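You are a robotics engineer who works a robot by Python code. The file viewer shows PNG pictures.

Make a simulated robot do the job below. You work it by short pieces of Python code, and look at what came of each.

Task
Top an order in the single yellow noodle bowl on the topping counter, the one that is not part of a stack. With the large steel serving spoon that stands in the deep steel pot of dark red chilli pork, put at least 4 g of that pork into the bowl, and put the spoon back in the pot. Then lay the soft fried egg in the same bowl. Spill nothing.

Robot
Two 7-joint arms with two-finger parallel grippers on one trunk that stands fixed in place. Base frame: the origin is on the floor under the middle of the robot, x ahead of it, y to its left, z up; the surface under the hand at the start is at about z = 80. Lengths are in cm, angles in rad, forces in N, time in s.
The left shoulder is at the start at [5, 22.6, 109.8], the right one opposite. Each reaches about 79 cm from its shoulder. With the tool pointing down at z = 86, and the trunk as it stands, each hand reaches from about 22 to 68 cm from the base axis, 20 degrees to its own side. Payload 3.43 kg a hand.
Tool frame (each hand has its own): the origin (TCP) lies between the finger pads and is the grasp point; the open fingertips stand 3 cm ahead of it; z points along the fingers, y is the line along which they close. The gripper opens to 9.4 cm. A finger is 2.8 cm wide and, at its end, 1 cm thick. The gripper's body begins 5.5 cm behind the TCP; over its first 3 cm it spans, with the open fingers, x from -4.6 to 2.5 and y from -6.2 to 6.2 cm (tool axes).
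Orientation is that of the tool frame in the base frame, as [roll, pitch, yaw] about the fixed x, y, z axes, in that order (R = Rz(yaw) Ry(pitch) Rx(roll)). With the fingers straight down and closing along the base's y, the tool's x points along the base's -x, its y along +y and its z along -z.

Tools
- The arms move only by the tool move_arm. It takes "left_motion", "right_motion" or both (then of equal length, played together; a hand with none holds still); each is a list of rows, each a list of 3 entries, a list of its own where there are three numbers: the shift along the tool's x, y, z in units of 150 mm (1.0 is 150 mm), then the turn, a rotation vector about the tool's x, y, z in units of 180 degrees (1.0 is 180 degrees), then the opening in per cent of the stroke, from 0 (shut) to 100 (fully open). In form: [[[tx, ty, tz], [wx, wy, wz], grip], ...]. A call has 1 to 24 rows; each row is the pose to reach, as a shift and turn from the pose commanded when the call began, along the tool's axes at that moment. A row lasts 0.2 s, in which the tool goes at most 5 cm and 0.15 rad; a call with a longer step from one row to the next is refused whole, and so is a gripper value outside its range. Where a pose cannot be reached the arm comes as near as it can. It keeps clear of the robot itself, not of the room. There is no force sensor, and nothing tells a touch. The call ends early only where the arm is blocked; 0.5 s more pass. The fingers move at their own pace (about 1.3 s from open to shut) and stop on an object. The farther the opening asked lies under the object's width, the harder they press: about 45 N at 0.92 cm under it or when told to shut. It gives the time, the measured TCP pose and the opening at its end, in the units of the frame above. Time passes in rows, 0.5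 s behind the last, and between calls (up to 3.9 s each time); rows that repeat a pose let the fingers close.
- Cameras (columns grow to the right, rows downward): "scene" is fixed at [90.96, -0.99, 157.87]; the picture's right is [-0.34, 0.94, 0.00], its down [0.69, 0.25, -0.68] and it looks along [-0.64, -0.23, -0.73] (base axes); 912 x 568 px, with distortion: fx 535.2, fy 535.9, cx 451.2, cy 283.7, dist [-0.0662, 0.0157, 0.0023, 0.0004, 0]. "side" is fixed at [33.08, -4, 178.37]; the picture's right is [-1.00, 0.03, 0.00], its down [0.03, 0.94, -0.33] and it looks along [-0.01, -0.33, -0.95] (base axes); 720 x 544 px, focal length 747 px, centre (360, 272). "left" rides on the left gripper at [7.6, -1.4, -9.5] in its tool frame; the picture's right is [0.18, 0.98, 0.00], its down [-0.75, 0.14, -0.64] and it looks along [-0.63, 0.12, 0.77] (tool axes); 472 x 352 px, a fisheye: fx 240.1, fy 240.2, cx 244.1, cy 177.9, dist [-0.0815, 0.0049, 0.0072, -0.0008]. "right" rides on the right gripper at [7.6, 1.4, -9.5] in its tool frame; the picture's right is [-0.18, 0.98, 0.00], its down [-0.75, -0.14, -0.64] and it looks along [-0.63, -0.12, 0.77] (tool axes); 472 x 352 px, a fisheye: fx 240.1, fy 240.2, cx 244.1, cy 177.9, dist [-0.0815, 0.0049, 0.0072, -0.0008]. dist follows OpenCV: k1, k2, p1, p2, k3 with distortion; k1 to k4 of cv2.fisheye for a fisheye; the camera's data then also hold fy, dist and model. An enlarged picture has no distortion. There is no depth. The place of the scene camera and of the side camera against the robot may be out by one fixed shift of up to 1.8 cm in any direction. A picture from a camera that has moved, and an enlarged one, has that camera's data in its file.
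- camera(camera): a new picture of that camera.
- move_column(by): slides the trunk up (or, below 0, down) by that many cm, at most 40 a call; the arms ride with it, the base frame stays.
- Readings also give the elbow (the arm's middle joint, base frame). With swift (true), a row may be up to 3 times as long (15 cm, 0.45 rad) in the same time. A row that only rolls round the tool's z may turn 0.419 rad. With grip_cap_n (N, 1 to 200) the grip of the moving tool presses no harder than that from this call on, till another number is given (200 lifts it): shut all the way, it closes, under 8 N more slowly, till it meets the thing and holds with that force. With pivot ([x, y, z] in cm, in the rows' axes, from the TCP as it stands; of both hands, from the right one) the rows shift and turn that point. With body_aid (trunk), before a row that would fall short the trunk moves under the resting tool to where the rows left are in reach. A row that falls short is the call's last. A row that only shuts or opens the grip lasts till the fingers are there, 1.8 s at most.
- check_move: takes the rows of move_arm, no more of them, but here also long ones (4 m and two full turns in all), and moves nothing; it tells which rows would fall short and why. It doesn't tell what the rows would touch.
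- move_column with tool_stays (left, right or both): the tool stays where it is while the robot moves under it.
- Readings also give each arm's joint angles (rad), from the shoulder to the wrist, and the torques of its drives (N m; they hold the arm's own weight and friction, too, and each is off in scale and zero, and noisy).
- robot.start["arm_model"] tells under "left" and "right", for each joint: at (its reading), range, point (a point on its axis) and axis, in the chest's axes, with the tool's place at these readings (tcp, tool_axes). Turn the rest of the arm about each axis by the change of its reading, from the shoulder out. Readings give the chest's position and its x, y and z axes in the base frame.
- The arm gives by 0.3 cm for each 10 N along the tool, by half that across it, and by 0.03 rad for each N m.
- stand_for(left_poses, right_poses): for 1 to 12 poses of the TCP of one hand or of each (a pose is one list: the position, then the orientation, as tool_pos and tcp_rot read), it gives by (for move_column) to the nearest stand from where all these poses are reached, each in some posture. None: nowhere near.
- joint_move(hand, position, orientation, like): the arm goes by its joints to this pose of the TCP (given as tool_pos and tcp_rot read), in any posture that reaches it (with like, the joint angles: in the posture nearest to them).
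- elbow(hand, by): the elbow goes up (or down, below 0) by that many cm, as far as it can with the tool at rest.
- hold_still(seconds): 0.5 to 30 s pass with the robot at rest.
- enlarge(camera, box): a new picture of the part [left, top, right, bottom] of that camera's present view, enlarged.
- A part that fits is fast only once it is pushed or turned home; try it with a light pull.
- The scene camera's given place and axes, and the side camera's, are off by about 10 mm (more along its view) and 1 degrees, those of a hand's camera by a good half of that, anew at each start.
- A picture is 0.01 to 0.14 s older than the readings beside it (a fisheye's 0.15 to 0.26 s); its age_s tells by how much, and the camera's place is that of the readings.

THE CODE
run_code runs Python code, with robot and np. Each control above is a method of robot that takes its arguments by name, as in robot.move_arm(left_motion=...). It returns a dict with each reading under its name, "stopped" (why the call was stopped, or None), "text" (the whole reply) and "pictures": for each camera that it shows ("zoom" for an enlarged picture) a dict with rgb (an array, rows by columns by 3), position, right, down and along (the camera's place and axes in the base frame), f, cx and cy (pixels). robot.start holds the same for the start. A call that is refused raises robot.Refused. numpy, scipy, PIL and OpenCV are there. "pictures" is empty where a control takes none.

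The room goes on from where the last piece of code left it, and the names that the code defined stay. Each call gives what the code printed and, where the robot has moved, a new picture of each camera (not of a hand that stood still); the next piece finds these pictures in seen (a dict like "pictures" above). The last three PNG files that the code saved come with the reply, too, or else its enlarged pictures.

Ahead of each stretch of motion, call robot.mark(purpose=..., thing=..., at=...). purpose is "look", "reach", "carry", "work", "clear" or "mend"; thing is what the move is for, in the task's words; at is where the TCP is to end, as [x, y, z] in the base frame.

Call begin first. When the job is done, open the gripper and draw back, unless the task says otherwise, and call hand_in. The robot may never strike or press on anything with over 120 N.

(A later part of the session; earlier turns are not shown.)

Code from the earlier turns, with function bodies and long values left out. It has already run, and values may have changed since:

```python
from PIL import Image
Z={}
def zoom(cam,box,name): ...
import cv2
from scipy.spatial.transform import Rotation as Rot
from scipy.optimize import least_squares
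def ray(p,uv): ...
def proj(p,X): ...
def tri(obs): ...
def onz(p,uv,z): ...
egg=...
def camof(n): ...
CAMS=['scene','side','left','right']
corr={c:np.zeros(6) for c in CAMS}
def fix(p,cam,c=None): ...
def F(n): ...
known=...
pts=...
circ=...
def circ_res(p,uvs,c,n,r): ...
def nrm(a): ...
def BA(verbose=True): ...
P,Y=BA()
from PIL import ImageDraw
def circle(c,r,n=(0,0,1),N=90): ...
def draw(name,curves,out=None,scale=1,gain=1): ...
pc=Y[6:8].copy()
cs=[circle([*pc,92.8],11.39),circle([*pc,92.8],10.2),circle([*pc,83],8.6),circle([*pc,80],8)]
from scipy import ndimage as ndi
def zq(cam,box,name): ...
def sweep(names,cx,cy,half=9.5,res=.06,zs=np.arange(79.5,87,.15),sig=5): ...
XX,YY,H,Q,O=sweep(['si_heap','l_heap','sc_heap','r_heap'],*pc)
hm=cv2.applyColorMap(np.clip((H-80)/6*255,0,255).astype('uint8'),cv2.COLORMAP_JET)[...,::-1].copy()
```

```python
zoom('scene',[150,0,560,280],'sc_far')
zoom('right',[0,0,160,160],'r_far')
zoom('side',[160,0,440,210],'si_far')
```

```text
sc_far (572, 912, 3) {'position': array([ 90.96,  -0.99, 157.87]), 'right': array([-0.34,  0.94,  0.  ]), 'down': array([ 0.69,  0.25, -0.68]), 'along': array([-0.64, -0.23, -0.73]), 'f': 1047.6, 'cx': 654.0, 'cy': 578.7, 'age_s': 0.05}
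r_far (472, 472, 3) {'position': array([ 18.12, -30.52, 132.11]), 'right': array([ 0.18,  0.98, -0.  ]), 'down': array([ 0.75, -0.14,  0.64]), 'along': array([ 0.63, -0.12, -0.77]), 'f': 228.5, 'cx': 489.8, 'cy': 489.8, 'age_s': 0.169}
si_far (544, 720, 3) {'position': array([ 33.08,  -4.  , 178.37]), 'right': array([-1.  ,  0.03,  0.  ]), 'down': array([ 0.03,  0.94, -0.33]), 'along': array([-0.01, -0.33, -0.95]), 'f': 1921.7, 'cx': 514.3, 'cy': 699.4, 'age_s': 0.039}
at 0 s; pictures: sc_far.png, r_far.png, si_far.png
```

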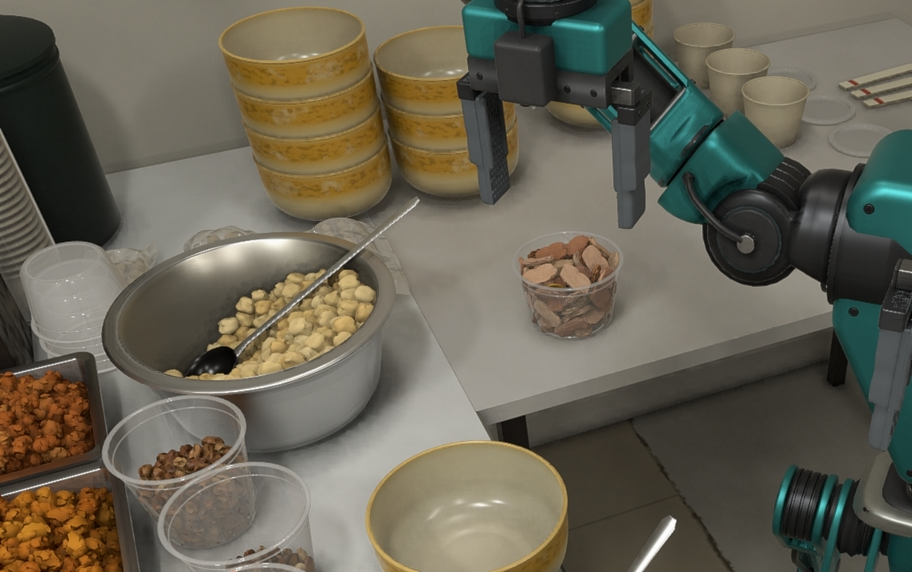

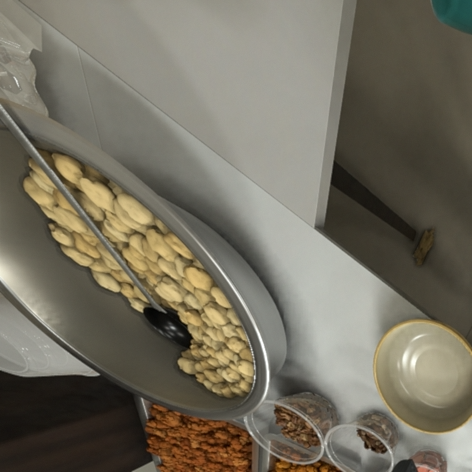

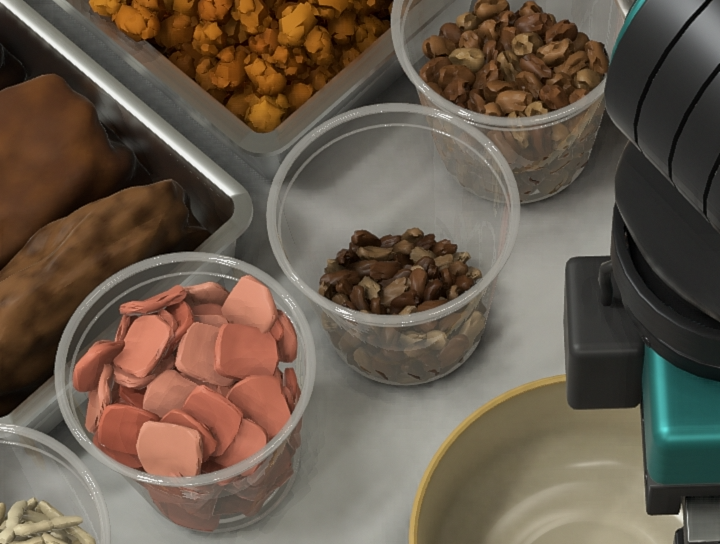

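```python
def fitc(obs,x0):
    f=lambda x:np.concatenate([circ_res(F(n),u,x[:3],nrm([0,0]),x[3]) for n,u in obs.items()])
    s=least_squares(f,x0);return s.x,np.abs(s.fun).max()
print('cup2',fitc({'si_far':[(267,215),(300,135),(390,103),(480,135),(520,210),(480,295),(390,327),(300,298)],'sc_far':[(157,525),(185,480),(250,461),(295,478),(310,510)],'sc_pot':[(4,135),(40,85),(115,58),(175,80),(187,115),(160,165),(80,188)]},[38,-55,90,6]))
print('basin',fitc({'sc_far':[(102,340),(135,280),(210,245),(290,232),(365,250),(396,285),(375,330),(310,372),(210,394),(135,378)],'r_far':[(271,380),(255,310),(200,235),(120,165),(40,118),(230,420),(140,392),(60,335)]},[22,-75,92,15]))
print('corner',tri([(F('sc_far'),(478,412)),(F('r_far'),(316,228))]))
print('other spoon bowl',tri([(F('sc_far'),(236,352)),(F('r_far'),(160,310))]))
# the other spoon's handle: the plane through it in the hand picture, cut by the scene ray of its tip
o,d1=ray(F('r_far'),(160,310));_,d2=ray(F('r_far'),(0,110));n=np.cross(d1,d2)
o2,d=ray(F('sc_far'),(418,199));print('other tip',o2+d*((o-o2)@n)/(d@n))
print('cup on side table',onz(F('sc_far'),(572,310),80),'stack',onz(F('sc_far'),(325,185),80))
AM=robot.start['arm_model']['right']
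at=np.array(AM['at']);rng=np.array(AM['range']);PT=np.array(AM['point']);AX=np.array(AM['axis']);AX/=np.linalg.norm(AX,axis=1)[:,None]
def fk(q,ch=109.69):
    R=np.eye(3);t=np.zeros(3);js=[]
    for i in range(7):
        js.append(R@PT[i]+t)
        Ri=Rot.from_rotvec(AX[i]*(q[i]-at[i])).as_matrix();t=t+R@(PT[i]-Ri@PT[i]);R=R@Ri
    c=np.array([0,0,ch])
    return R@np.array(AM['tcp'])+t+c,R@np.array(AM['tool_axes']).T,np.array(js)+c
def ik(p,R,q0,ch=109.69,w=.3):
    def f(q):
        pp,RR,_=fk(q,ch)
        m=np.maximum(0,.2-np.minimum(q-rng[:,0],rng[:,1]-q))
        return np.r_[(pp-p)*3,Rot.from_matrix(RR@R.T).as_rotvec()*60,w*(q-q0),m*3]
    s=least_squares(f,np.clip(q0,rng[:,0]+1e-4,rng[:,1]-1e-4),bounds=(rng[:,0],rng[:,1]));return s.x,np.linalg.norm(s.fun[:6])/3
print(fk(at)[0],fk(at)[2][3])
```

```text
cup2 (array([ 37.47, -61.78,  90.81,   6.86]), np.float64(0.5169998224630561))
basin (array([ 10.54, -78.  ,  92.71,  15.44]), np.float64(0.5173551888646022))
corner (array([  5.05, -55.21,  80.2 ]), array([0.06, 0.06]))
other spoon bowl (array([  9.63, -83.82,  84.88]), array([0.11, 0.11]))
other tip [-13.25 -70.36  94.89]
cup on side table [-18.37 -53.43  80.  ] stack [ -37.08 -102.79   80.  ]
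[ 25.58 -32.   122.66] [  3.88 -46.71 128.2 ]
at 0 s; pictures: none, as the robot has not moved
```

```python
from scipy.spatial.transform import Slerp
rad=np.radians
def Rz(a): return Rot.from_euler('z',a,degrees=True).as_matrix()
def Ry(a): return Rot.from_euler('y',a,degrees=True).as_matrix()
def Rx(a): return Rot.from_euler('x',a,degrees=True).as_matrix()
def T(p,R): 
    M=np.eye(4);M[:3,:3]=R;M[:3,3]=p;return M
DOWN=np.diag([-1.,1,-1])
def meas(r,h='right'): return T(r[h+'_tool_pos'],Rot.from_euler('xyz',r[h+'_tcp_rot']).as_matrix())
cmd=meas(robot.start);last=robot.start
def rows_of(Ts,gs,base=None):
    base=cmd if base is None else base;B=np.linalg.inv(base);out=[]
    for M,g in zip(Ts,gs):
        D=B@M;out.append([(D[:3,3]/15).tolist(),(Rot.from_matrix(D[:3,:3]).as_rotvec()/np.pi).tolist(),float(g)])
    return out
h=P['neck']-P['tip'];L=np.linalg.norm(h);h/=L
az0=np.degrees(np.arctan2(h[1],h[0]));sl0=np.degrees(np.arcsin(-h[2]));print(L,az0,sl0)
def graspT(phi,back=3.0,dz=.7):
    R=Rz(az0)@Ry(-(90-sl0-phi))@DOWN
    return T(P['tip']+h*back-R[:,2]*dz,R)
S_now=T(Y[:3],Rz(az0)@Ry(24))     # spoon frame: origin rim centre, x to the front lip, z its normal
def spoonT(tip,az,beta,roll=0):
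    R=Rz(az)@Ry(beta+15.5)@Rx(roll)@Ry(-15.5);return T(np.array(tip)-2.9*R[:,0],R)
def spoonC(c,az,beta,roll=0):
    R=Rz(az)@Ry(beta+15.5)@Rx(roll)@Ry(-15.5);return T(np.array(c),R)
bc=Y[10:12].copy()
def plan(phi,az):
    G=graspT(phi);ST=np.linalg.inv(S_now)@G
    u=Rz(az)[:,0];v=Rz(az)[:,1];o=np.r_[pc,0]+v*1.0
    K=[T(G[:3,3]-8*G[:3,2],G[:3,:3]),G]
    K+=[spoonT(o+u*s+[0,0,z],az,b)@ST for s,z,b in [(-4,87,56),(-.5,81.8,46),(4.5,81.2,32),(7.3,84,18),(7.5,90.5,0),(6,96,0)]]
    K+=[spoonC([*(.5*(pc+bc)),96],az,0)@ST,spoonC([*bc,91],az-5,0)@ST,spoonC([*bc,87],az-5,25,100)@ST]
    return K
for phi,az in [(45,30),(50,25),(45,40)]:
    K=plan(phi,az);q=at.copy()
    print(phi,az)
    for M in K:
        q,e=ik(M[:3,3],M[:3,:3],q);print('  ',M[:3,3],q,'%.2f'%e,fk(q)[2][3])
    print(robot.check_move(right_motion=rows_of(K,[50]*len(K)))['text'])
```

```text
23.51480208829188 -28.07423080690841 39.36521262165666
45 30
   [ 33.15 -22.12 105.24] [-0.28  2.37  0.63  2.22 -0.92  1.28 -1.71] 0.00 [ 12.74 -42.92 130.97]
   [ 33.84 -22.49  97.28] [-0.46  2.37  0.55  2.3  -1.16  1.08 -1.59] 0.00 [ 16.57 -43.07 129.  ]
   [ 34.91 -33.07 112.02] [-0.51  2.3   0.77  1.74 -0.9   2.01 -3.  ] 1.12 [ 16.7  -44.2  127.64]
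   [ 34.3  -33.42 104.8 ] [-0.65  2.06  0.89  1.93 -1.09  1.88 -2.94] 0.01 [ 15.54 -48.59 121.45]
   [ 34.16 -33.5  100.2 ] [-0.94  1.8   1.21  2.11 -1.31  1.76 -2.9 ] 0.01 [ 12.51 -51.7  114.31]
   [ 33.09 -34.12  97.88] [-0.92  1.56  1.19  2.26 -1.44  1.58 -2.97] 0.01 [  6.57 -52.97 109.95]
   [ 30.52 -35.61  96.63] [-0.98  1.23  1.27  2.46 -1.57  1.41 -3.  ] 2.22 [ -1.62 -51.82 104.48]
   [ 29.22 -36.36 102.13] [ 0.01  1.03  0.8   2.39 -1.48  2.01 -3.  ] 1.21 [  6.57 -49.41  95.41]
   [ 17.2  -47.03 102.13] [-0.77  0.97  1.71  2.38 -1.22  2.01 -3.  ] 9.01 [ -6.04 -48.74  98.75]
   [  6.43 -53.49  97.13] [-1.02  0.71  1.86  2.37 -1.31  2.01 -3.  ] 16.28 [-13.8  -43.88  98.78]
   [ 10.78 -51.11 102.55] [-1.15  0.76  1.54  1.64 -0.57  2.01 -2.4 ] 2.86 [-13.77 -45.01 101.28]
right hand would fall short: row 3, 7, 8, 9, 10, 11 (row 3: joint 6, 7 at its end (1 is at the shoulder); short by 0.6 cm and 0.035 rad; another posture of the arm reaches the last pose; with body_aid the robot looks for a place from which the rows are in reach)
50 25
   [ 33.82 -22.47 105.28] [-0.31  2.37  0.61  2.14 -0.85  1.3  -1.8 ] 0.00 [ 13.5  -42.94 130.65]
   [ 33.9  -22.52  97.29] [-0.48  2.37  0.54  2.25 -1.06  1.1  -1.69] 0.00 [ 16.84 -43.09 128.8 ]
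   [ 34.49 -31.97 111.99] [-0.49  2.42  0.64  1.69 -0.79  2.01 -3.  ] 0.39 [ 17.42 -41.85 129.71]
   [ 33.85 -32.26 104.78] [-0.6   2.17  0.77  1.9  -0.99  1.85 -2.87] 0.00 [ 16.49 -46.86 123.99]
   [ 33.71 -32.33 100.2 ] [-0.63  1.94  0.82  2.09 -1.19  1.67 -2.81] 0.00 [ 13.43 -50.33 118.89]
   [ 32.59 -32.85  97.89] [-0.6   1.66  0.84  2.27 -1.4   1.6  -2.81] 0.00 [  8.44 -52.69 112.36]
   [ 29.9  -34.11  96.66] [-0.66  1.2   1.03  2.47 -1.58  1.58 -2.97] 0.01 [ -0.04 -51.47 101.56]
   [ 28.54 -34.74 102.16] [-0.36  1.22  1.02  2.43 -1.41  1.82 -2.92] 0.01 [  2.87 -51.64 100.93]
   [ 16.32 -45.22 102.16] [-0.88  0.96  1.78  2.42 -1.21  2.01 -3.  ] 6.65 [ -7.54 -48.53  99.91]
   [  5.71 -51.61  97.16] [-1.1   0.69  1.87  2.43 -1.33  2.01 -3.  ] 14.10 [-15.09 -43.31 100.05]
   [ 10.23 -49.66 102.52] [-1.15  0.72  1.53  1.68 -0.52  2.01 -2.35] 2.26 [-14.57 -44.17 100.89]
right hand would fall short: row 9, 10, 11 (row 9: joint 6, 7 at its end (1 is at the shoulder); short by 11.8 cm and 0.0 rad; another posture of the arm reaches the last pose; with body_aid the robot looks for a place from which the rows are in reach)
45 40
   [ 33.15 -22.12 105.24] [-0.28  2.37  0.63  2.22 -0.92  1.28 -1.71] 0.00 [ 12.74 -42.92 130.97]
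   [ 33.84 -22.49  97.28] [-0.46  2.37  0.55  2.3  -1.16  1.08 -1.59] 0.00 [ 16.57 -43.07 129.  ]
   [ 36.12 -35.1  112.02] [-0.57  2.24  0.87  1.81 -1.03  2.01 -3.  ] 4.32 [ 16.84 -45.42 125.94]
   [ 35.58 -35.55 104.8 ] [-0.94  1.99  1.25  1.93 -1.24  2.01 -3.  ] 1.96 [ 16.73 -49.55 117.5 ]
   [ 35.46 -35.65 100.2 ] [-1.15  1.81  1.44  2.08 -1.38  1.83 -3.  ] 2.26 [ 13.34 -51.64 113.12]
   [ 34.51 -36.44  97.88] [-1.15  1.61  1.41  2.23 -1.48  1.6  -3.  ] 3.55 [  8.05 -52.84 110.7 ]
   [ 32.24 -38.35  96.63] [-1.15  1.34  1.39  2.4  -1.59  1.37 -3.  ] 6.19 [  0.5  -52.58 107.29]
   [ 31.09 -39.31 102.13] [ 0.12  1.11  0.66  2.29 -1.45  2.01 -3.  ] 5.42 [  8.1  -50.36  97.65]
   [ 19.52 -50.33 102.13] [-0.71  1.06  1.59  2.28 -1.25  2.01 -3.  ] 12.88 [ -3.57 -50.05  99.81]
   [  8.46 -56.99  97.13] [-1.    0.81  1.79  2.29 -1.34  2.01 -3.  ] 19.62 [-11.64 -45.98  99.62]
   [ 12.32 -53.88 102.55] [-1.15  0.88  1.48  1.55 -0.58  2.01 -2.5 ] 5.76 [-11.23 -47.23 102.27]
right hand would fall short: row 3, 4, 5, 6, 7, 8, 9, 10, 11 (row 3: joint 6, 7 at its end (1 is at the shoulder); short by 2.7 cm and 0.175 rad; another posture of the arm reaches the last pose; with body_aid the robot looks for a place from which the rows are in reach)
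at 0 s; pictures: scene, side
```

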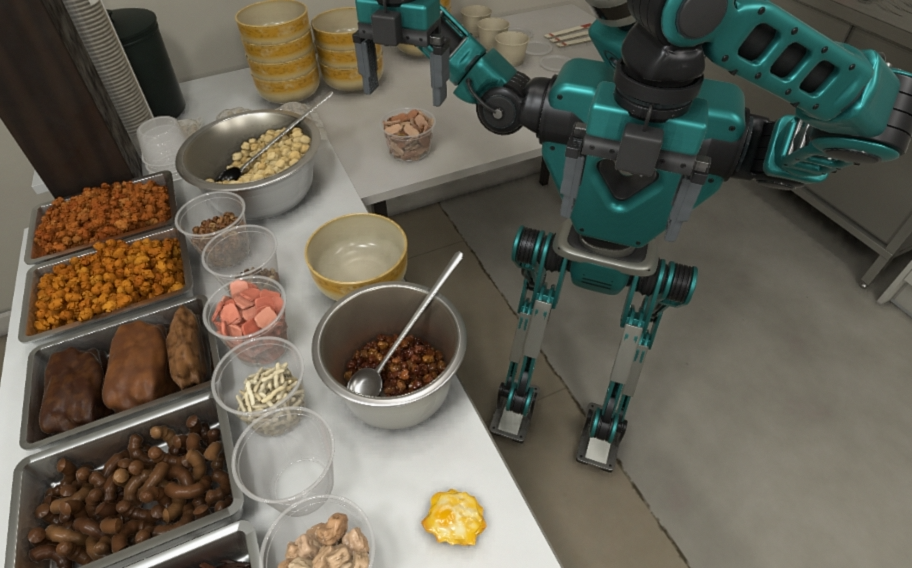

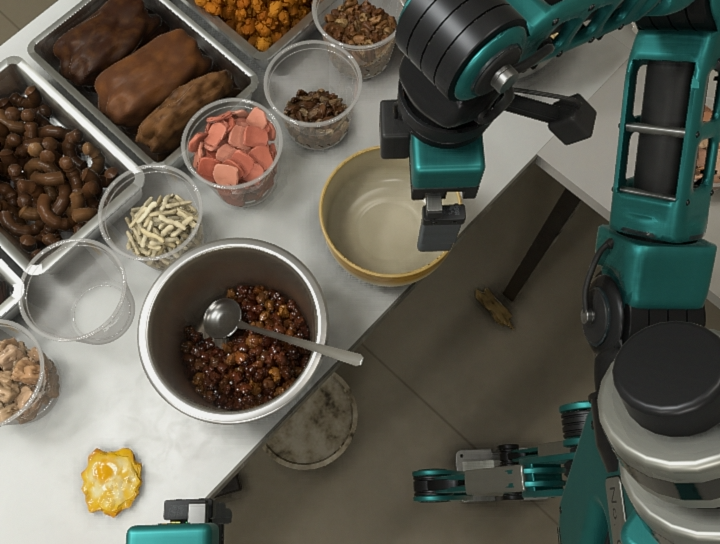

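```python
def plan2(phi,az,azb,dump):
    G=graspT(phi);ST=np.linalg.inv(S_now)@G
    u=Rz(az)[:,0];v=Rz(az)[:,1];o=np.r_[pc,0]+v*1.3
    K=[T(G[:3,3]-8*G[:3,2],G[:3,:3]),G]
    K+=[spoonT(o+u*s+[0,0,z],az,b)@ST for s,z,b in [(-3.5,87,54),(-.5,81.8,46),(4.5,81.2,32),(7.3,84,18),(7.5,88,8)]]
    K+=[spoonC([51,-29,94],az-20,4)@ST,spoonC([46,-35,96],-55,2)@ST,spoonC([37,-40,96],-85,2)@ST,spoonC([*bc,91.5],azb,2)@ST]
    K+=[spoonC([*bc,z],a,b,r)@ST for z,a,b,r in dump]
    return K
for phi,az,azb,dump in [(50,-8,-110,[(88,-115,15,50),(87,-120,25,100)]),(50,-8,-110,[(88,-105,15,-50),(87,-100,25,-100)]),(50,-8,-105,[(88,-105,40,0),(87,-105,80,0)]),(50,-8,-105,[(88,-105,30,-25),(87,-105,55,-60)])]:
    K=plan2(phi,az,azb,dump);q=at.copy()
    print(phi,az,dump)
    for M in K:
        q,e=ik(M[:3,3],M[:3,:3],q);print('  ',M[:3,3],q,'%.2f'%e,fk(q)[2][3],fk(q)[2][5])
    print(robot.check_move(right_motion=rows_of(K,[50]*len(K)))['text'])
```

```text
50 -8 [(88, -115, 15, 50), (87, -120, 25, 100)]
   [ 33.82 -22.47 105.28] [-0.31  2.37  0.61  2.14 -0.85  1.3  -1.8 ] 0.00 [ 13.5  -42.94 130.65] [ 33.64 -22.38 124.28]
   [ 33.9  -22.52  97.29] [-0.48  2.37  0.54  2.25 -1.06  1.1  -1.69] 0.00 [ 16.84 -43.09 128.8 ] [ 33.71 -22.42 116.28]
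   [ 33.57 -24.   111.65] [-0.55  2.4   0.77  1.71 -0.52  1.86 -2.3 ] 0.00 [ 18.52 -41.98 128.85] [ 42.8 -25.3 128.2]
   [ 33.25 -23.95 104.78] [-0.57  2.32  0.73  1.93 -0.7   1.61 -2.26] 0.00 [ 18.02 -43.87 127.12] [ 40.11 -24.92 122.47]
   [ 33.09 -23.93 100.2 ] [-0.53  2.24  0.68  2.15 -0.96  1.37 -2.13] 0.00 [ 16.41 -45.62 125.97] [ 35.51 -24.27 119.04]
   [ 31.87 -23.76  97.89] [-0.46  2.16  0.63  2.39 -1.25  1.22 -1.9 ] 0.00 [ 14.32 -47.24 124.9 ] [ 29.71 -23.45 116.76]
   [ 30.02 -23.5   97.71] [-0.43  2.1   0.66  2.51 -1.41  1.23 -1.76] 1.23 [ 13.34 -48.15 123.93] [ 26.27 -22.76 116.4 ]
   [ 31.02 -18.42 101.75] [-0.55  2.38  1.    2.47 -1.3   1.34 -1.17] 0.01 [ 18.09 -42.38 128.74] [ 25.12 -15.28 119.54]
   [ 32.85 -16.29 102.96] [-0.96  2.49  1.38  2.28 -1.31  1.74 -0.65] 0.01 [ 25.94 -39.45 123.95] [ 28.65 -10.31 120.5 ]
   [ 34.96 -17.23 102.96] [-0.98  2.53  1.32  2.08 -1.22  1.81 -0.29] 0.01 [ 26.98 -38.31 123.69] [ 34.32  -9.95 120.5 ]
   [ 35.17 -22.17  98.46] [-0.97  2.42  1.1   2.07 -1.21  1.72 -0.03] 0.00 [ 25.36 -41.3  122.39] [ 37.67 -15.29 115.99]
   [ 36.28 -24.99  99.97] [-0.9   2.36  1.07  2.41 -1.73  1.78  0.88] 0.01 [ 23.53 -42.61 123.16] [ 28.66 -15.   114.22]
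   [ 36.69 -28.05 102.52] [-0.82  2.57  0.82  2.38 -1.83  2.01  1.77] 2.39 [ 25.22 -37.88 126.53] [ 29.4  -13.66 110.27]
right hand would fall short: row 7, 8, 13 (row 7: joint 4 at its end (1 is at the shoulder); short by 0.7 cm and 0.052 rad; another posture of the arm reaches the last pose; with body_aid the robot looks for a place from which the rows are in reach)
50 -8 [(88, -105, 15, -50), (87, -100, 25, -100)]
   [ 33.82 -22.47 105.28] [-0.31  2.37  0.61  2.14 -0.85  1.3  -1.8 ] 0.00 [ 13.5  -42.94 130.65] [ 33.64 -22.38 124.28]
   [ 33.9  -22.52  97.29] [-0.48  2.37  0.54  2.25 -1.06  1.1  -1.69] 0.00 [ 16.84 -43.09 128.8 ] [ 33.71 -22.42 116.28]
   [ 33.57 -24.   111.65] [-0.55  2.4   0.77  1.71 -0.52  1.86 -2.3 ] 0.00 [ 18.52 -41.98 128.85] [ 42.8 -25.3 128.2]
   [ 33.25 -23.95 104.78] [-0.57  2.32  0.73  1.93 -0.7   1.61 -2.26] 0.00 [ 18.02 -43.87 127.12] [ 40.11 -24.92 122.47]
   [ 33.09 -23.93 100.2 ] [-0.53  2.24  0.68  2.15 -0.96  1.37 -2.13] 0.00 [ 16.41 -45.62 125.97] [ 35.51 -24.27 119.04]
   [ 31.87 -23.76  97.89] [-0.46  2.16  0.63  2.39 -1.25  1.22 -1.9 ] 0.00 [ 14.32 -47.24 124.9 ] [ 29.71 -23.45 116.76]
   [ 30.02 -23.5   97.71] [-0.43  2.1   0.66  2.51 -1.41  1.23 -1.76] 1.23 [ 13.34 -48.15 123.93] [ 26.27 -22.76 116.4 ]
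   [ 31.02 -18.42 101.75] [-0.55  2.38  1.    2.47 -1.3   1.34 -1.17] 0.01 [ 18.09 -42.38 128.74] [ 25.12 -15.28 119.54]
   [ 32.85 -16.29 102.96] [-0.96  2.49  1.38  2.28 -1.31  1.74 -0.65] 0.01 [ 25.94 -39.45 123.95] [ 28.65 -10.31 120.5 ]
   [ 34.96 -17.23 102.96] [-0.98  2.53  1.32  2.08 -1.22  1.81 -0.29] 0.01 [ 26.98 -38.31 123.69] [ 34.32  -9.95 120.5 ]
   [ 35.17 -22.17  98.46] [-0.97  2.42  1.1   2.07 -1.21  1.72 -0.03] 0.00 [ 25.36 -41.3  122.39] [ 37.67 -15.29 115.99]
   [ 32.54 -23.67 100.03] [-0.96  2.42  0.92  1.81 -0.74  1.85 -0.97] 0.00 [ 25.25 -41.51 122.27] [ 44.78 -20.93 114.29]
   [ 30.32 -25.79 102.59] [-0.89  2.57  0.67  1.86 -0.63  2.01 -1.82] 4.15 [ 26.37 -38.07 124.84] [ 43.77 -19.61 109.85]
right hand would fall short: row 7, 8, 13 (row 7: joint 4 at its end (1 is at the shoulder); short by 0.7 cm and 0.052 rad; the last pose is in reach with the trunk moved by 10.0 cm; with body_aid the robot looks for a place from which the rows are in reach)
50 -8 [(88, -105, 40, 0), (87, -105, 80, 0)]
   [ 33.82 -22.47 105.28] [-0.31  2.37  0.61  2.14 -0.85  1.3  -1.8 ] 0.00 [ 13.5  -42.94 130.65] [ 33.64 -22.38 124.28]
   [ 33.9  -22.52  97.29] [-0.48  2.37  0.54  2.25 -1.06  1.1  -1.69] 0.00 [ 16.84 -43.09 128.8 ] [ 33.71 -22.42 116.28]
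   [ 33.57 -24.   111.65] [-0.55  2.4   0.77  1.71 -0.52  1.86 -2.3 ] 0.00 [ 18.52 -41.98 128.85] [ 42.8 -25.3 128.2]
   [ 33.25 -23.95 104.78] [-0.57  2.32  0.73  1.93 -0.7   1.61 -2.26] 0.00 [ 18.02 -43.87 127.12] [ 40.11 -24.92 122.47]
   [ 33.09 -23.93 100.2 ] [-0.53  2.24  0.68  2.15 -0.96  1.37 -2.13] 0.00 [ 16.41 -45.62 125.97] [ 35.51 -24.27 119.04]
   [ 31.87 -23.76  97.89] [-0.46  2.16  0.63  2.39 -1.25  1.22 -1.9 ] 0.00 [ 14.32 -47.24 124.9 ] [ 29.71 -23.45 116.76]
   [ 30.02 -23.5   97.71] [-0.43  2.1   0.66  2.51 -1.41  1.23 -1.76] 1.23 [ 13.34 -48.15 123.93] [ 26.27 -22.76 116.4 ]
   [ 31.02 -18.42 101.75] [-0.55  2.38  1.    2.47 -1.3   1.34 -1.17] 0.01 [ 18.09 -42.38 128.74] [ 25.12 -15.28 119.54]
   [ 32.85 -16.29 102.96] [-0.96  2.49  1.38  2.28 -1.31  1.74 -0.65] 0.01 [ 25.94 -39.45 123.95] [ 28.65 -10.31 120.5 ]
   [ 34.96 -17.23 102.96] [-0.98  2.53  1.32  2.08 -1.22  1.81 -0.29] 0.01 [ 26.98 -38.31 123.69] [ 34.32  -9.95 120.5 ]
   [ 33.27 -21.57  98.46] [-0.97  2.41  1.13  2.16 -1.22  1.72 -0.03] 0.00 [ 25.16 -41.47 122.46] [ 35.16 -14.51 115.99]
   [ 30.91 -30.39 107.56] [-0.77  1.69  1.34  2.15 -1.03  1.75 -0.5 ] 0.00 [  9.22 -52.49 113.39] [ 29.6  -35.25 125.88]
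   [ 26.82 -45.64 110.81] [-0.96  1.28  1.56  1.64 -0.67  1.89 -1.08] 0.00 [ -0.58 -52.23 105.77] [ 22.77 -60.74 121.61]
right hand would fall short: row 7, 8 (row 7: joint 4 at its end (1 is at the shoulder); short by 0.7 cm and 0.052 rad; another posture of the arm reaches the last pose; with body_aid the robot looks for a place from which the rows are in reach)
50 -8 [(88, -105, 30, -25), (87, -105, 55, -60)]
   [ 33.82 -22.47 105.28] [-0.31  2.37  0.61  2.14 -0.85  1.3  -1.8 ] 0.00 [ 13.5  -42.94 130.65] [ 33.64 -22.38 124.28]
   [ 33.9  -22.52  97.29] [-0.48  2.37  0.54  2.25 -1.06  1.1  -1.69] 0.00 [ 16.84 -43.09 128.8 ] [ 33.71 -22.42 116.28]
   [ 33.57 -24.   111.65] [-0.55  2.4   0.77  1.71 -0.52  1.86 -2.3 ] 0.00 [ 18.52 -41.98 128.85] [ 42.8 -25.3 128.2]
   [ 33.25 -23.95 104.78] [-0.57  2.32  0.73  1.93 -0.7   1.61 -2.26] 0.00 [ 18.02 -43.87 127.12] [ 40.11 -24.92 122.47]
   [ 33.09 -23.93 100.2 ] [-0.53  2.24  0.68  2.15 -0.96  1.37 -2.13] 0.00 [ 16.41 -45.62 125.97] [ 35.51 -24.27 119.04]
   [ 31.87 -23.76  97.89] [-0.46  2.16  0.63  2.39 -1.25  1.22 -1.9 ] 0.00 [ 14.32 -47.24 124.9 ] [ 29.71 -23.45 116.76]
   [ 30.02 -23.5   97.71] [-0.43  2.1   0.66  2.51 -1.41  1.23 -1.76] 1.23 [ 13.34 -48.15 123.93] [ 26.27 -22.76 116.4 ]
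   [ 31.02 -18.42 101.75] [-0.55  2.38  1.    2.47 -1.3   1.34 -1.17] 0.01 [ 18.09 -42.38 128.74] [ 25.12 -15.28 119.54]
   [ 32.85 -16.29 102.96] [-0.96  2.49  1.38  2.28 -1.31  1.74 -0.65] 0.01 [ 25.94 -39.45 123.95] [ 28.65 -10.31 120.5 ]
   [ 34.96 -17.23 102.96] [-0.98  2.53  1.32  2.08 -1.22  1.81 -0.29] 0.01 [ 26.98 -38.31 123.69] [ 34.32  -9.95 120.5 ]
   [ 33.27 -21.57  98.46] [-0.97  2.41  1.13  2.16 -1.22  1.72 -0.03] 0.00 [ 25.16 -41.47 122.46] [ 35.16 -14.51 115.99]
   [ 31.63 -27.32 104.91] [-0.86  1.99  1.19  2.   -0.89  1.81 -0.73] 0.00 [ 16.11 -49.58 118.25] [ 37.35 -29.68 122.87]
   [ 29.26 -35.83 109.5 ] [-0.24  2.37  0.04  1.68 -0.38  1.91 -2.1 ] 0.00 [ 12.13 -43.63 130.48] [ 40.69 -41.76 123.47]
right hand would fall short: row 7, 8 (row 7: joint 4 at its end (1 is at the shoulder); short by 0.7 cm and 0.052 rad; another posture of the arm reaches the last pose; with body_aid the robot looks for a place from which the rows are in reach)
at 0 s; pictures: scene, side
```

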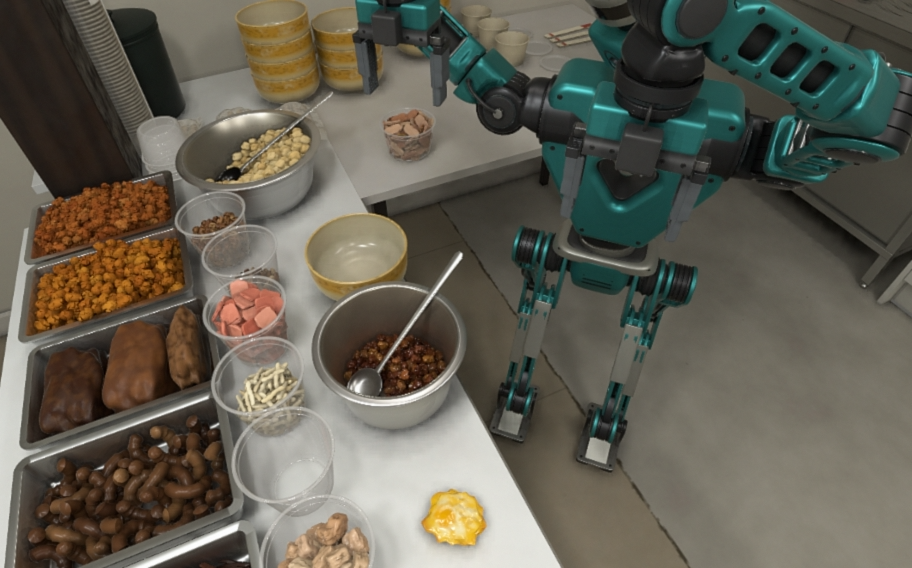

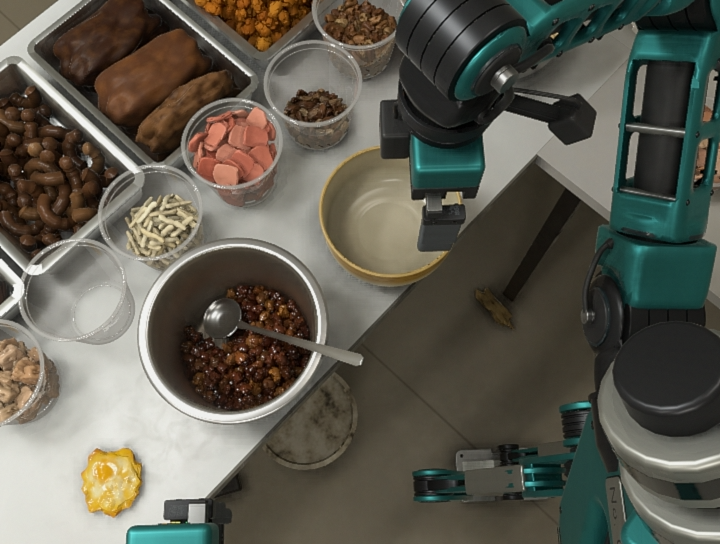

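```python
from scipy.optimize import minimize
def margin(M,q0,ch):
    p,R=M[:3,3],M[:3,:3]
    def eq(x):
        pp,RR,_=fk(x[:7],ch);return np.r_[(pp-p)/20,Rot.from_matrix(RR@R.T).as_rotvec()]
    s=minimize(lambda x:-x[7]+.003*np.sum((x[:7]-q0)**2),np.r_[q0,0],method='SLSQP',constraints=[{'type':'eq','fun':eq},{'type':'ineq','fun':lambda x:np.r_[x[:7]-rng[:,0]-x[7],rng[:,1]-x[:7]-x[7]]}],options={'maxiter':60})
    return (s.x[7] if np.abs(eq(s.x)).max()<2e-3 else -9),s.x[:7]
qb=np.array([-0.97,2.42,1.1,2.07,-1.21,1.72,-0.03])
G=graspT(52);ST=np.linalg.inv(S_now)@G
for ch in [109.7,116,122]:
    print('chest',ch)
    for b,r in [(25,105),(40,112),(55,125),(25,-105),(40,-112),(55,-125),(90,0)]:
        out=[]
        for a in [-75,-90,-105,-120,-135]:
            M=spoonC([*bc,87],a,b,r)@ST;m,q=margin(M,qb+np.array([0,0,0,0,0,0,r/60]),ch);out.append(m)
        print('  ',b,r,'tilt %.0f'%np.degrees(np.arccos(spoonC([0,0,0],0,b,r)[2,2])),np.array(out))
for phi in [45,50,55,60]:
    ST_=np.linalg.inv(S_now)@graspT(phi)
    W=cmd@np.linalg.inv(ST_);print(phi,proj(F('s_right'),np.array([W[:3,3],W[:3,3]+2.9*W[:3,0]])))
```

```text
chest 109.7
   25 105 tilt 91 [-0.61 -0.36 -0.17 -0.14 -0.13]
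   40 112 tilt 89 [-0.61 -0.42 -0.18  0.01 -0.02]
   55 125 tilt 86 [-0.39 -0.32 -0.16  0.04  0.07]
   25 -105 tilt 91 [-0.12 -0.14 -0.18 -0.24 -0.34]
   40 -112 tilt 89 [-0.08 -0.11 -0.15 -0.19 -0.25]
   55 -125 tilt 86 [-0.05 -0.07 -0.1  -0.13 -0.17]
   90 0 tilt 90 [-0.3  -0.1   0.08  0.23 -5.66]
chest 116
   25 105 tilt 91 [-9.   -0.36 -0.23 -0.17 -0.13]
   40 112 tilt 89 [-0.63 -0.43 -0.18 -0.01 -0.02]
   55 125 tilt 86 [-0.5  -0.41 -0.22 -0.01  0.09]
   25 -105 tilt 91 [-0.09 -0.1  -0.13 -0.18 -0.26]
   40 -112 tilt 89 [-0.02 -0.04 -0.07 -0.1  -0.15]
   55 -125 tilt 86 [ 0.04  0.01 -0.01 -0.04 -0.06]
   90 0 tilt 90 [ -0.08  -0.03   0.13   0.27 -10.26]
chest 122
   25 105 tilt 91 [-1.28 -0.39 -0.26 -0.2  -0.17]
   40 112 tilt 89 [-1.01 -0.33 -0.12 -0.04 -0.02]
   55 125 tilt 86 [-9.   -0.38 -0.2   0.01  0.1 ]
   25 -105 tilt 91 [-0.18 -0.16 -0.17 -0.2  -0.28]
   40 -112 tilt 89 [ 0.01 -0.   -0.02 -0.04 -0.09]
   55 -125 tilt 86 [0.08 0.07 0.05 0.04 0.02]
   90 0 tilt 90 [ 0.01  0.05  0.18 -3.95 -0.57]
45 [[265.03 193.71]
 [266.37 198.62]]
50 [[266.65 207.23]
 [268.02 212.66]]
55 [[268.16 220.74]
 [269.55 226.69]]
60 [[269.56 234.23]
 [270.98 240.7 ]]
at 0 s; pictures: none, as the robot has not moved
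```

```python
def pourT(c,az,psi,tilt):
    ax=Rz(psi)@np.array([0,1.,0])
    return T(np.array(c),Rz(az)@Rot.from_rotvec(ax*rad(tilt)).as_matrix())
for ch in [109.7]:
    for psi in [-75,-60,-45,-30,-15,0,20,40]:
        out=[];
        for a in [-70,-85,-100,-115,-130]:
            M=pourT([*bc,87],a,psi,90)@ST;m,q=margin(M,qb,ch);out.append('%5.2f %s'%(m,np.round(M[:3,3]-19*M[:3,2])))
        print(psi,' | '.join(out))
```

```text
-75 -1.55 [ -9. -33.  95.] | -1.37 [ -5. -24.  95.] | -0.85 [  1. -16.  95.] | -0.63 [  9. -11.  95.] | -0.47 [18. -7. 95.]
-60 -1.69 [ -8. -45. 102.] | -1.42 [ -7. -36. 102.] | -1.18 [ -4. -27. 102.] | -1.06 [  1. -20. 102.] | -3.88 [  9. -14. 102.]
-45 -71.02 [ -2. -56. 108.] | -3.53 [ -4. -48. 108.] | -1.42 [ -4. -40. 108.] | -1.15 [ -2. -32. 108.] | -0.88 [  2. -24. 108.]
-30  0.22 [  8. -64. 113.] | -0.62 [  4. -59. 113.] | -3.42 [  0. -52. 113.] | -9.00 [ -1. -45. 113.] | -23.77 [ -0. -37. 113.]
-15 -2.59 [ 22. -68. 116.] | -13.87 [ 15. -66. 116.] |  0.21 [ 10. -62. 116.] | -3.12 [  6. -57. 116.] | -1.33 [  3. -51. 116.]
0 -0.28 [ 35. -66. 117.] | -0.16 [ 29. -67. 117.] |  0.02 [ 23. -67. 117.] |  0.18 [ 17. -65. 117.] |  0.31 [ 12. -62. 117.]
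20 -0.43 [ 51. -55. 116.] | -0.38 [ 47. -61. 116.] | -0.26 [ 42. -65. 116.] | -0.08 [ 36. -68. 116.] |  0.05 [ 29. -69. 116.]
40 -0.37 [ 58. -39. 110.] | -0.52 [ 58. -47. 110.] | -9.00 [ 56. -54. 110.] | -9.00 [ 52. -62. 110.] | -9.00 [ 47. -67. 110.]
at 0 s; pictures: none, as the robot has not moved
```

```python
def plan3(phi):
    G=graspT(phi);ST=np.linalg.inv(S_now)@G
    K=[T(G[:3,3]-8*G[:3,2],G[:3,:3]),G]
    K+=[spoonT(p,a,b)@ST for p,a,b in [((43.2,-25.2,86.5),-12,54),((46.3,-25.5,81.9),-12,46),((51.3,-26,81.3),-15,32),((54.2,-26.5,83.5),-22,20),((54.3,-27.5,88),-32,8)]]
    K+=[spoonC(p,a,b)@ST for p,a,b in [((51,-29.5,93.5),-42,2),((47,-34,95.5),-56,0),((38,-40,95.5),-86,0),((31.5,-41.5,94),-103,0)]]
    K+=[spoonT([*bc,z],a,b)@ST for z,a,b in [(91,-112,2),(86.5,-114,30),(85,-117,60),(84.5,-120,92),(87,-114,45)]]
    K+=[spoonC(p,a,b)@ST for p,a,b in [((32,-41,96),-100,22),((46,-33,97),-55,24),((49,-30,90),-32,24)]]+[G]
    return K
for phi in [52,56]:
    K=plan3(phi);q=at.copy()
    for M in K:
        m,q=margin(M,q,109.7);print('  ',M[:3,3],q,'%.2f'%m,fk(q)[2][5])
    print(robot.check_move(right_motion=rows_of(K,[50]*len(K)))['text'])
```

```text
[ 34.09 -22.62 105.28] [-0.67  2.17  1.05  2.11 -1.02  1.56 -1.65] 0.40 [ 34.49 -22.83 124.27]
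   [ 33.92 -22.53  97.28] [-0.81  2.14  0.95  2.23 -1.21  1.38 -1.59] 0.29 [ 34.32 -22.74 116.27]
   [ 33.14 -23.11 111.14] [-0.57  2.39  0.78  1.73 -0.48  1.84 -2.22] 0.17 [ 42.82 -25.17 127.35]
   [ 32.98 -22.71 104.87] [-0.75  2.25  0.96  1.92 -0.74  1.69 -2.07] 0.32 [ 40.36 -24.29 122.3 ]
   [ 33.17 -21.19 100.29] [-0.79  2.2   0.99  2.13 -1.    1.47 -1.87] 0.36 [ 36.16 -21.99 119.03]
   [ 33.51 -18.19  98.18] [-0.77  2.31  0.96  2.26 -1.19  1.29 -1.54] 0.25 [ 32.7  -17.86 117.15]
   [ 33.19 -14.36  97.72] [-1.03  2.44  1.29  2.33 -1.44  1.48 -1.01] 0.12 [ 29.12 -11.82 116.09]
   [ 33.99 -14.25 100.47] [-1.09  2.5   1.43  2.28 -1.44  1.69 -0.81] 0.06 [ 29.02  -9.77 118.24]
   [ 34.06 -14.9  101.67] [-1.12  2.54  1.48  2.23 -1.39  1.82 -0.6 ] 0.03 [ 29.97  -8.83 119.19]
   [ 36.35 -16.99 101.67] [-1.12  2.54  1.4   2.04 -1.3   1.88 -0.26] 0.03 [ 35.83  -9.69 119.19]
   [ 36.65 -19.01 100.17] [-1.09  2.5   1.28  1.99 -1.24  1.83 -0.08] 0.07 [ 38.29 -11.88 117.69]
   [ 37.   -19.79  98.07] [-1.06  2.48  1.18  1.98 -1.22  1.72  0.01] 0.09 [ 39.5  -13.57 115.84]
   [ 35.25 -25.92 104.83] [-0.75  1.97  1.14  2.11 -1.11  1.58 -0.25] 0.40 [ 34.26 -28.14 123.66]
   [ 30.83 -36.84 110.58] [-0.84  1.41  1.51  1.99 -0.94  1.7  -0.59] 0.31 [ 25.59 -47.11 125.67]
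   [ 23.82 -49.77 110.24] [-0.93  1.06  1.57  1.61 -0.61  1.79 -1.05] 0.22 [ 14.93 -65.17 116.93]
   [ 33.05 -30.86 109.73] [ 0.01  1.78  0.51  2.07 -0.93  1.56 -0.5 ] 0.45 [ 30.11 -37.46 127.29]
   [ 35.27 -22.2  110.36] [-0.64  2.24  1.14  1.98 -0.95  1.68 -0.41] 0.33 [ 35.31 -21.99 129.35]
   [ 35.31 -17.81 112.02] [-0.87  2.32  1.45  1.92 -0.96  1.76 -1.04] 0.24 [ 35.57 -18.18 131.  ]
   [ 33.23 -20.2  105.02] [-0.79  2.2   1.2   2.15 -1.03  1.57 -1.47] 0.37 [ 33.62 -20.44 124.  ]
   [ 33.92 -22.53  97.28] [-0.86  2.12  1.01  2.23 -1.23  1.42 -1.58] 0.29 [ 34.32 -22.74 116.27]
every row is in reach
   [ 34.62 -22.9  105.25] [-0.73  2.16  1.09  2.05 -0.98  1.6  -1.69] 0.41 [ 36.19 -23.74 124.15]
   [ 33.96 -22.55  97.28] [-0.82  2.15  0.94  2.18 -1.14  1.39 -1.64] 0.33 [ 35.53 -23.39 116.19]
   [ 33.18 -23.11 111.11] [-0.59  2.42  0.74  1.7  -0.43  1.86 -2.25] 0.14 [ 43.94 -25.41 126.59]
   [ 33.03 -22.72 104.85] [-0.76  2.27  0.94  1.88 -0.69  1.71 -2.11] 0.29 [ 41.57 -24.55 121.71]
   [ 33.22 -21.2  100.28] [-0.81  2.22  0.98  2.08 -0.94  1.49 -1.91] 0.35 [ 37.46 -22.34 118.76]
   [ 33.56 -18.21  98.18] [-0.86  2.28  1.05  2.22 -1.16  1.36 -1.57] 0.29 [ 33.98 -18.38 117.16]
   [ 33.23 -14.39  97.73] [-1.01  2.42  1.26  2.3  -1.38  1.44 -1.07] 0.14 [ 30.26 -12.53 116.4 ]
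   [ 34.03 -14.28 100.48] [-1.06  2.47  1.4   2.26 -1.39  1.63 -0.87] 0.09 [ 29.99 -10.64 118.68]
   [ 34.09 -14.93 101.68] [-1.09  2.5   1.45  2.21 -1.35  1.75 -0.64] 0.07 [ 30.69  -9.9  119.68]
   [ 36.35 -17.03 101.68] [-1.08  2.5   1.38  2.05 -1.27  1.8  -0.3 ] 0.07 [ 35.92 -10.97 119.68]
   [ 36.64 -19.05 100.18] [-1.05  2.46  1.26  2.01 -1.23  1.75 -0.1 ] 0.10 [ 38.   -13.13 118.17]
   [ 36.98 -19.83  98.08] [-1.03  2.44  1.15  2.01 -1.22  1.65 -0.01] 0.13 [ 39.02 -14.78 116.28]
   [ 35.23 -25.97 104.82] [-0.77  1.92  1.16  2.13 -1.11  1.54 -0.27] 0.39 [ 33.71 -29.38 123.44]
   [ 30.81 -36.87 110.54] [-0.81  1.37  1.47  1.99 -0.91  1.66 -0.62] 0.35 [ 25.11 -48.06 124.8 ]
   [ 23.81 -49.79 110.19] [-0.91  1.04  1.53  1.6  -0.57  1.77 -1.07] 0.24 [ 14.71 -65.55 115.62]
   [ 33.03 -30.9  109.71] [ 0.02  1.7   0.52  2.07 -0.94  1.56 -0.49] 0.44 [ 29.6  -38.6  126.72]
   [ 35.26 -22.25 110.36] [-0.63  2.19  1.13  1.99 -0.94  1.64 -0.44] 0.37 [ 35.07 -23.34 129.32]
   [ 35.34 -17.85 112.01] [-0.87  2.3   1.44  1.9  -0.91  1.74 -1.07] 0.26 [ 36.36 -19.31 130.92]
   [ 33.27 -20.22 105.01] [-0.78  2.2   1.17  2.11 -0.97  1.57 -1.51] 0.37 [ 34.78 -21.17 123.92]
   [ 33.96 -22.55  97.28] [-0.82  2.15  0.94  2.18 -1.14  1.39 -1.64] 0.33 [ 35.53 -23.39 116.19]
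every row is in reach
at 0 s; pictures: scene, side
```

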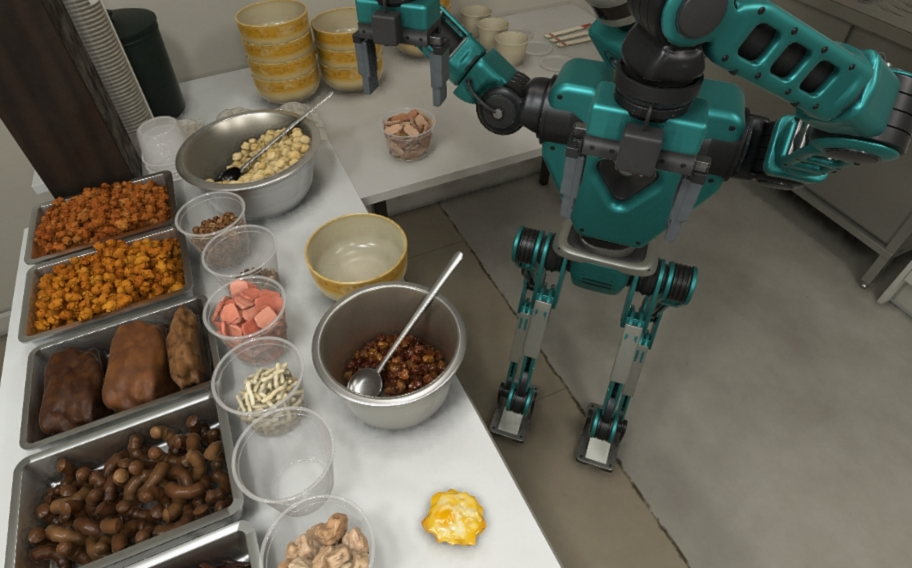

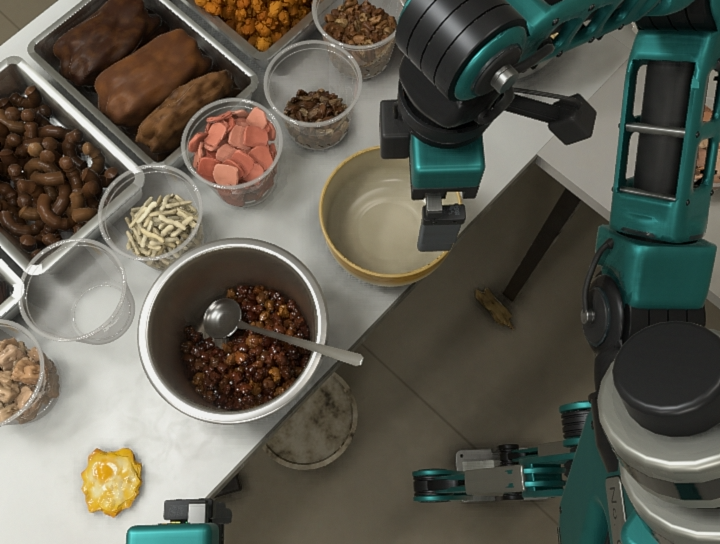

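```python
from scipy.interpolate import PchipInterpolator, CubicSpline
from scipy.spatial.transform import RotationSpline
def path(K,vl=3.5,va=.11,ease=(True,True),post=None,n=None):
    """smooth path through the frames K (K[0] = where it is now); post maps a frame to the TCP"""
    post=np.eye(4) if post is None else post
    Pp=np.array([M[:3,3] for M in K]);Rr=Rot.from_matrix([M[:3,:3] for M in K])
    d=[max(np.linalg.norm(Pp[i+1]-Pp[i])/vl,np.linalg.norm((K[i+1]@post)[:3,3]-(K[i]@post)[:3,3])/max(vl,3.5),(Rr[i].inv()*Rr[i+1]).magnitude()/va,1e-3) for i in range(len(K)-1)]
    s=np.r_[0,np.cumsum(d)];fp=PchipInterpolator(s,Pp)
    rv=(Rr[len(K)//2].inv()*Rr).as_rotvec();fr=PchipInterpolator(s,rv);R0=Rr[len(K)//2]
    N=n or int(np.ceil(s[-1]+.9*ease[0]+.9*ease[1]))
    w=np.ones(N)
    if N>3:
        if ease[0]: w[0]=.35;w[1]=.75
        if ease[1]: w[-1]=.35;w[-2]=min(w[-2],.75)
    t=np.cumsum(w)/w.sum()*s[-1]
    return [T(fp(x),(R0*Rot.from_rotvec(fr(x))).as_matrix())@post for x in t]
def steps(Ts):
    A=[cmd]+list(Ts)
    return max(np.linalg.norm(A[i+1][:3,3]-A[i][:3,3]) for i in range(len(Ts))),max(Rot.from_matrix(A[i][:3,:3].T@A[i+1][:3,:3]).magnitude() for i in range(len(Ts)))
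def go(Ts,g,check=True,**kw):
    global cmd,last
    gs=list(g) if hasattr(g,'__len__') else [g]*len(Ts)
    rows=rows_of(Ts,gs);print(len(rows),'rows; steps',steps(Ts))
    if check:
        c=robot.check_move(right_motion=rows)['text']
        if 'every row is in reach' not in c: print('NOT MOVED:',c);raise RuntimeError(c)
    r=robot.move_arm(right_motion=rows,**kw);last=r;cmd=Ts[-1].copy();M=meas(r)
    print('t',r['t'],'stopped',r['stopped'],'pos',M[:3,3],'err',M[:3,3]-cmd[:3,3],'deg',np.degrees(Rot.from_matrix(cmd[:3,:3].T@M[:3,:3]).as_rotvec()),'w',r['right_width'])
    print(' q',r['right_joint angles'],'tau',r['right_joint torques'],'chest',r['chest position'])
    return r
G=graspT(55);PRE=T(G[:3,3]-7.5*G[:3,2],G[:3,:3])
mid=T([32.5,-25,112],(Slerp([0,1],Rot.from_matrix([cmd[:3,:3],G[:3,:3]]))(.75)).as_matrix())
Ts=path([cmd,mid,PRE],vl=3.8)
robot.mark(purpose='reach',thing='large steel serving spoon',at=G[:3,3].tolist())
r=go(Ts,np.linspace(90,42,len(Ts)))
```

```text
8 rows; steps (np.float64(3.6886548172399998), 0.09686123261491435)
t 2.1 stopped None pos [ 34.55 -22.61 104.77] err [0.1  0.2  0.01] deg [ 0.03 -0.01  0.03] w 3.95
 q [-0.394, 2.351, 0.634, 2.073, -0.817, 1.346, -1.852] tau [8.34, 3.57, 4.39, -3.79, 0.01, -0.08, -0.01] chest [0.03, 0.01, 109.69]
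at 2 s; pictures: scene, right, side
```

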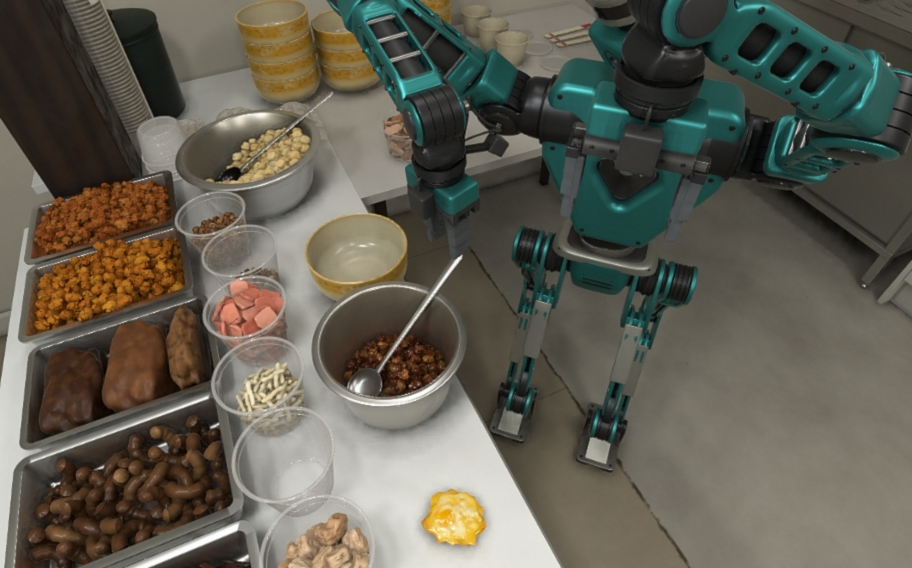

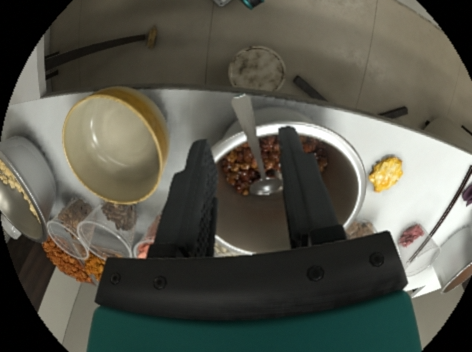

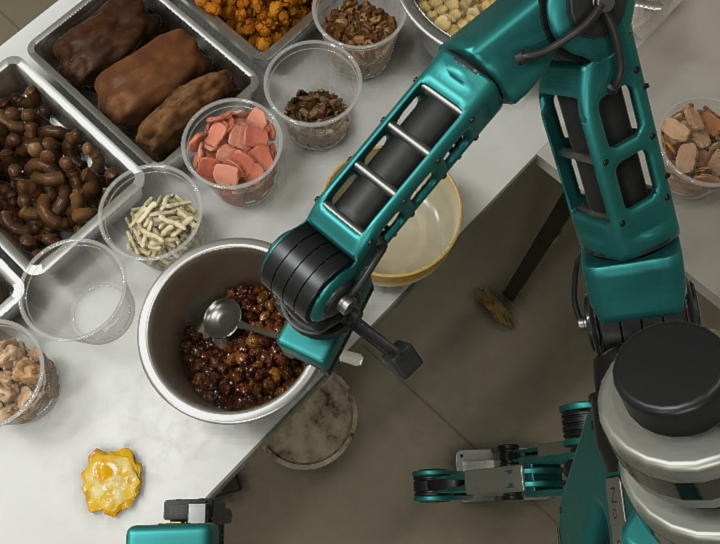

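```python
Z['r_pre']=seen['right']
zq('right',[185,80,325,220],'r_pre2');zq('right',[355,145,415,205],'r_egg');zq('scene',[405,195,495,285],'sc_pre')
Mm=meas(last);w=last['right_width']
def toolpts(M,pts_): return (M[:3,:3]@np.array(pts_,float).T).T+M[:3,3]
def fing(M,w): return [toolpts(M,[(1.4,s*w/2,0),(1.4,s*w/2,3),(-1.4,s*w/2,3),(-1.4,s*w/2,0)]) for s in(-1,1)]
draw('r_pre2',[[P['tip'],P['neck']],circle(Y[:3],Y[3],nrm(Y[4:6])),circle([*pc,92.8],11.39)]+fing(Mm,w),scale=2,gain=1.3)
draw('sc_pre',[[P['tip'],P['neck']],circle([*pc,92.8],11.39)]+fing(Mm,w),gain=1.3)
draw('r_egg',[[P[k]] for k in['e0','e1','e2','e3','e4','eggc']],scale=1.5)
```

```text
at 2 s; pictures: ov_r_pre2.png, ov_sc_pre.png, ov_r_egg.png
```

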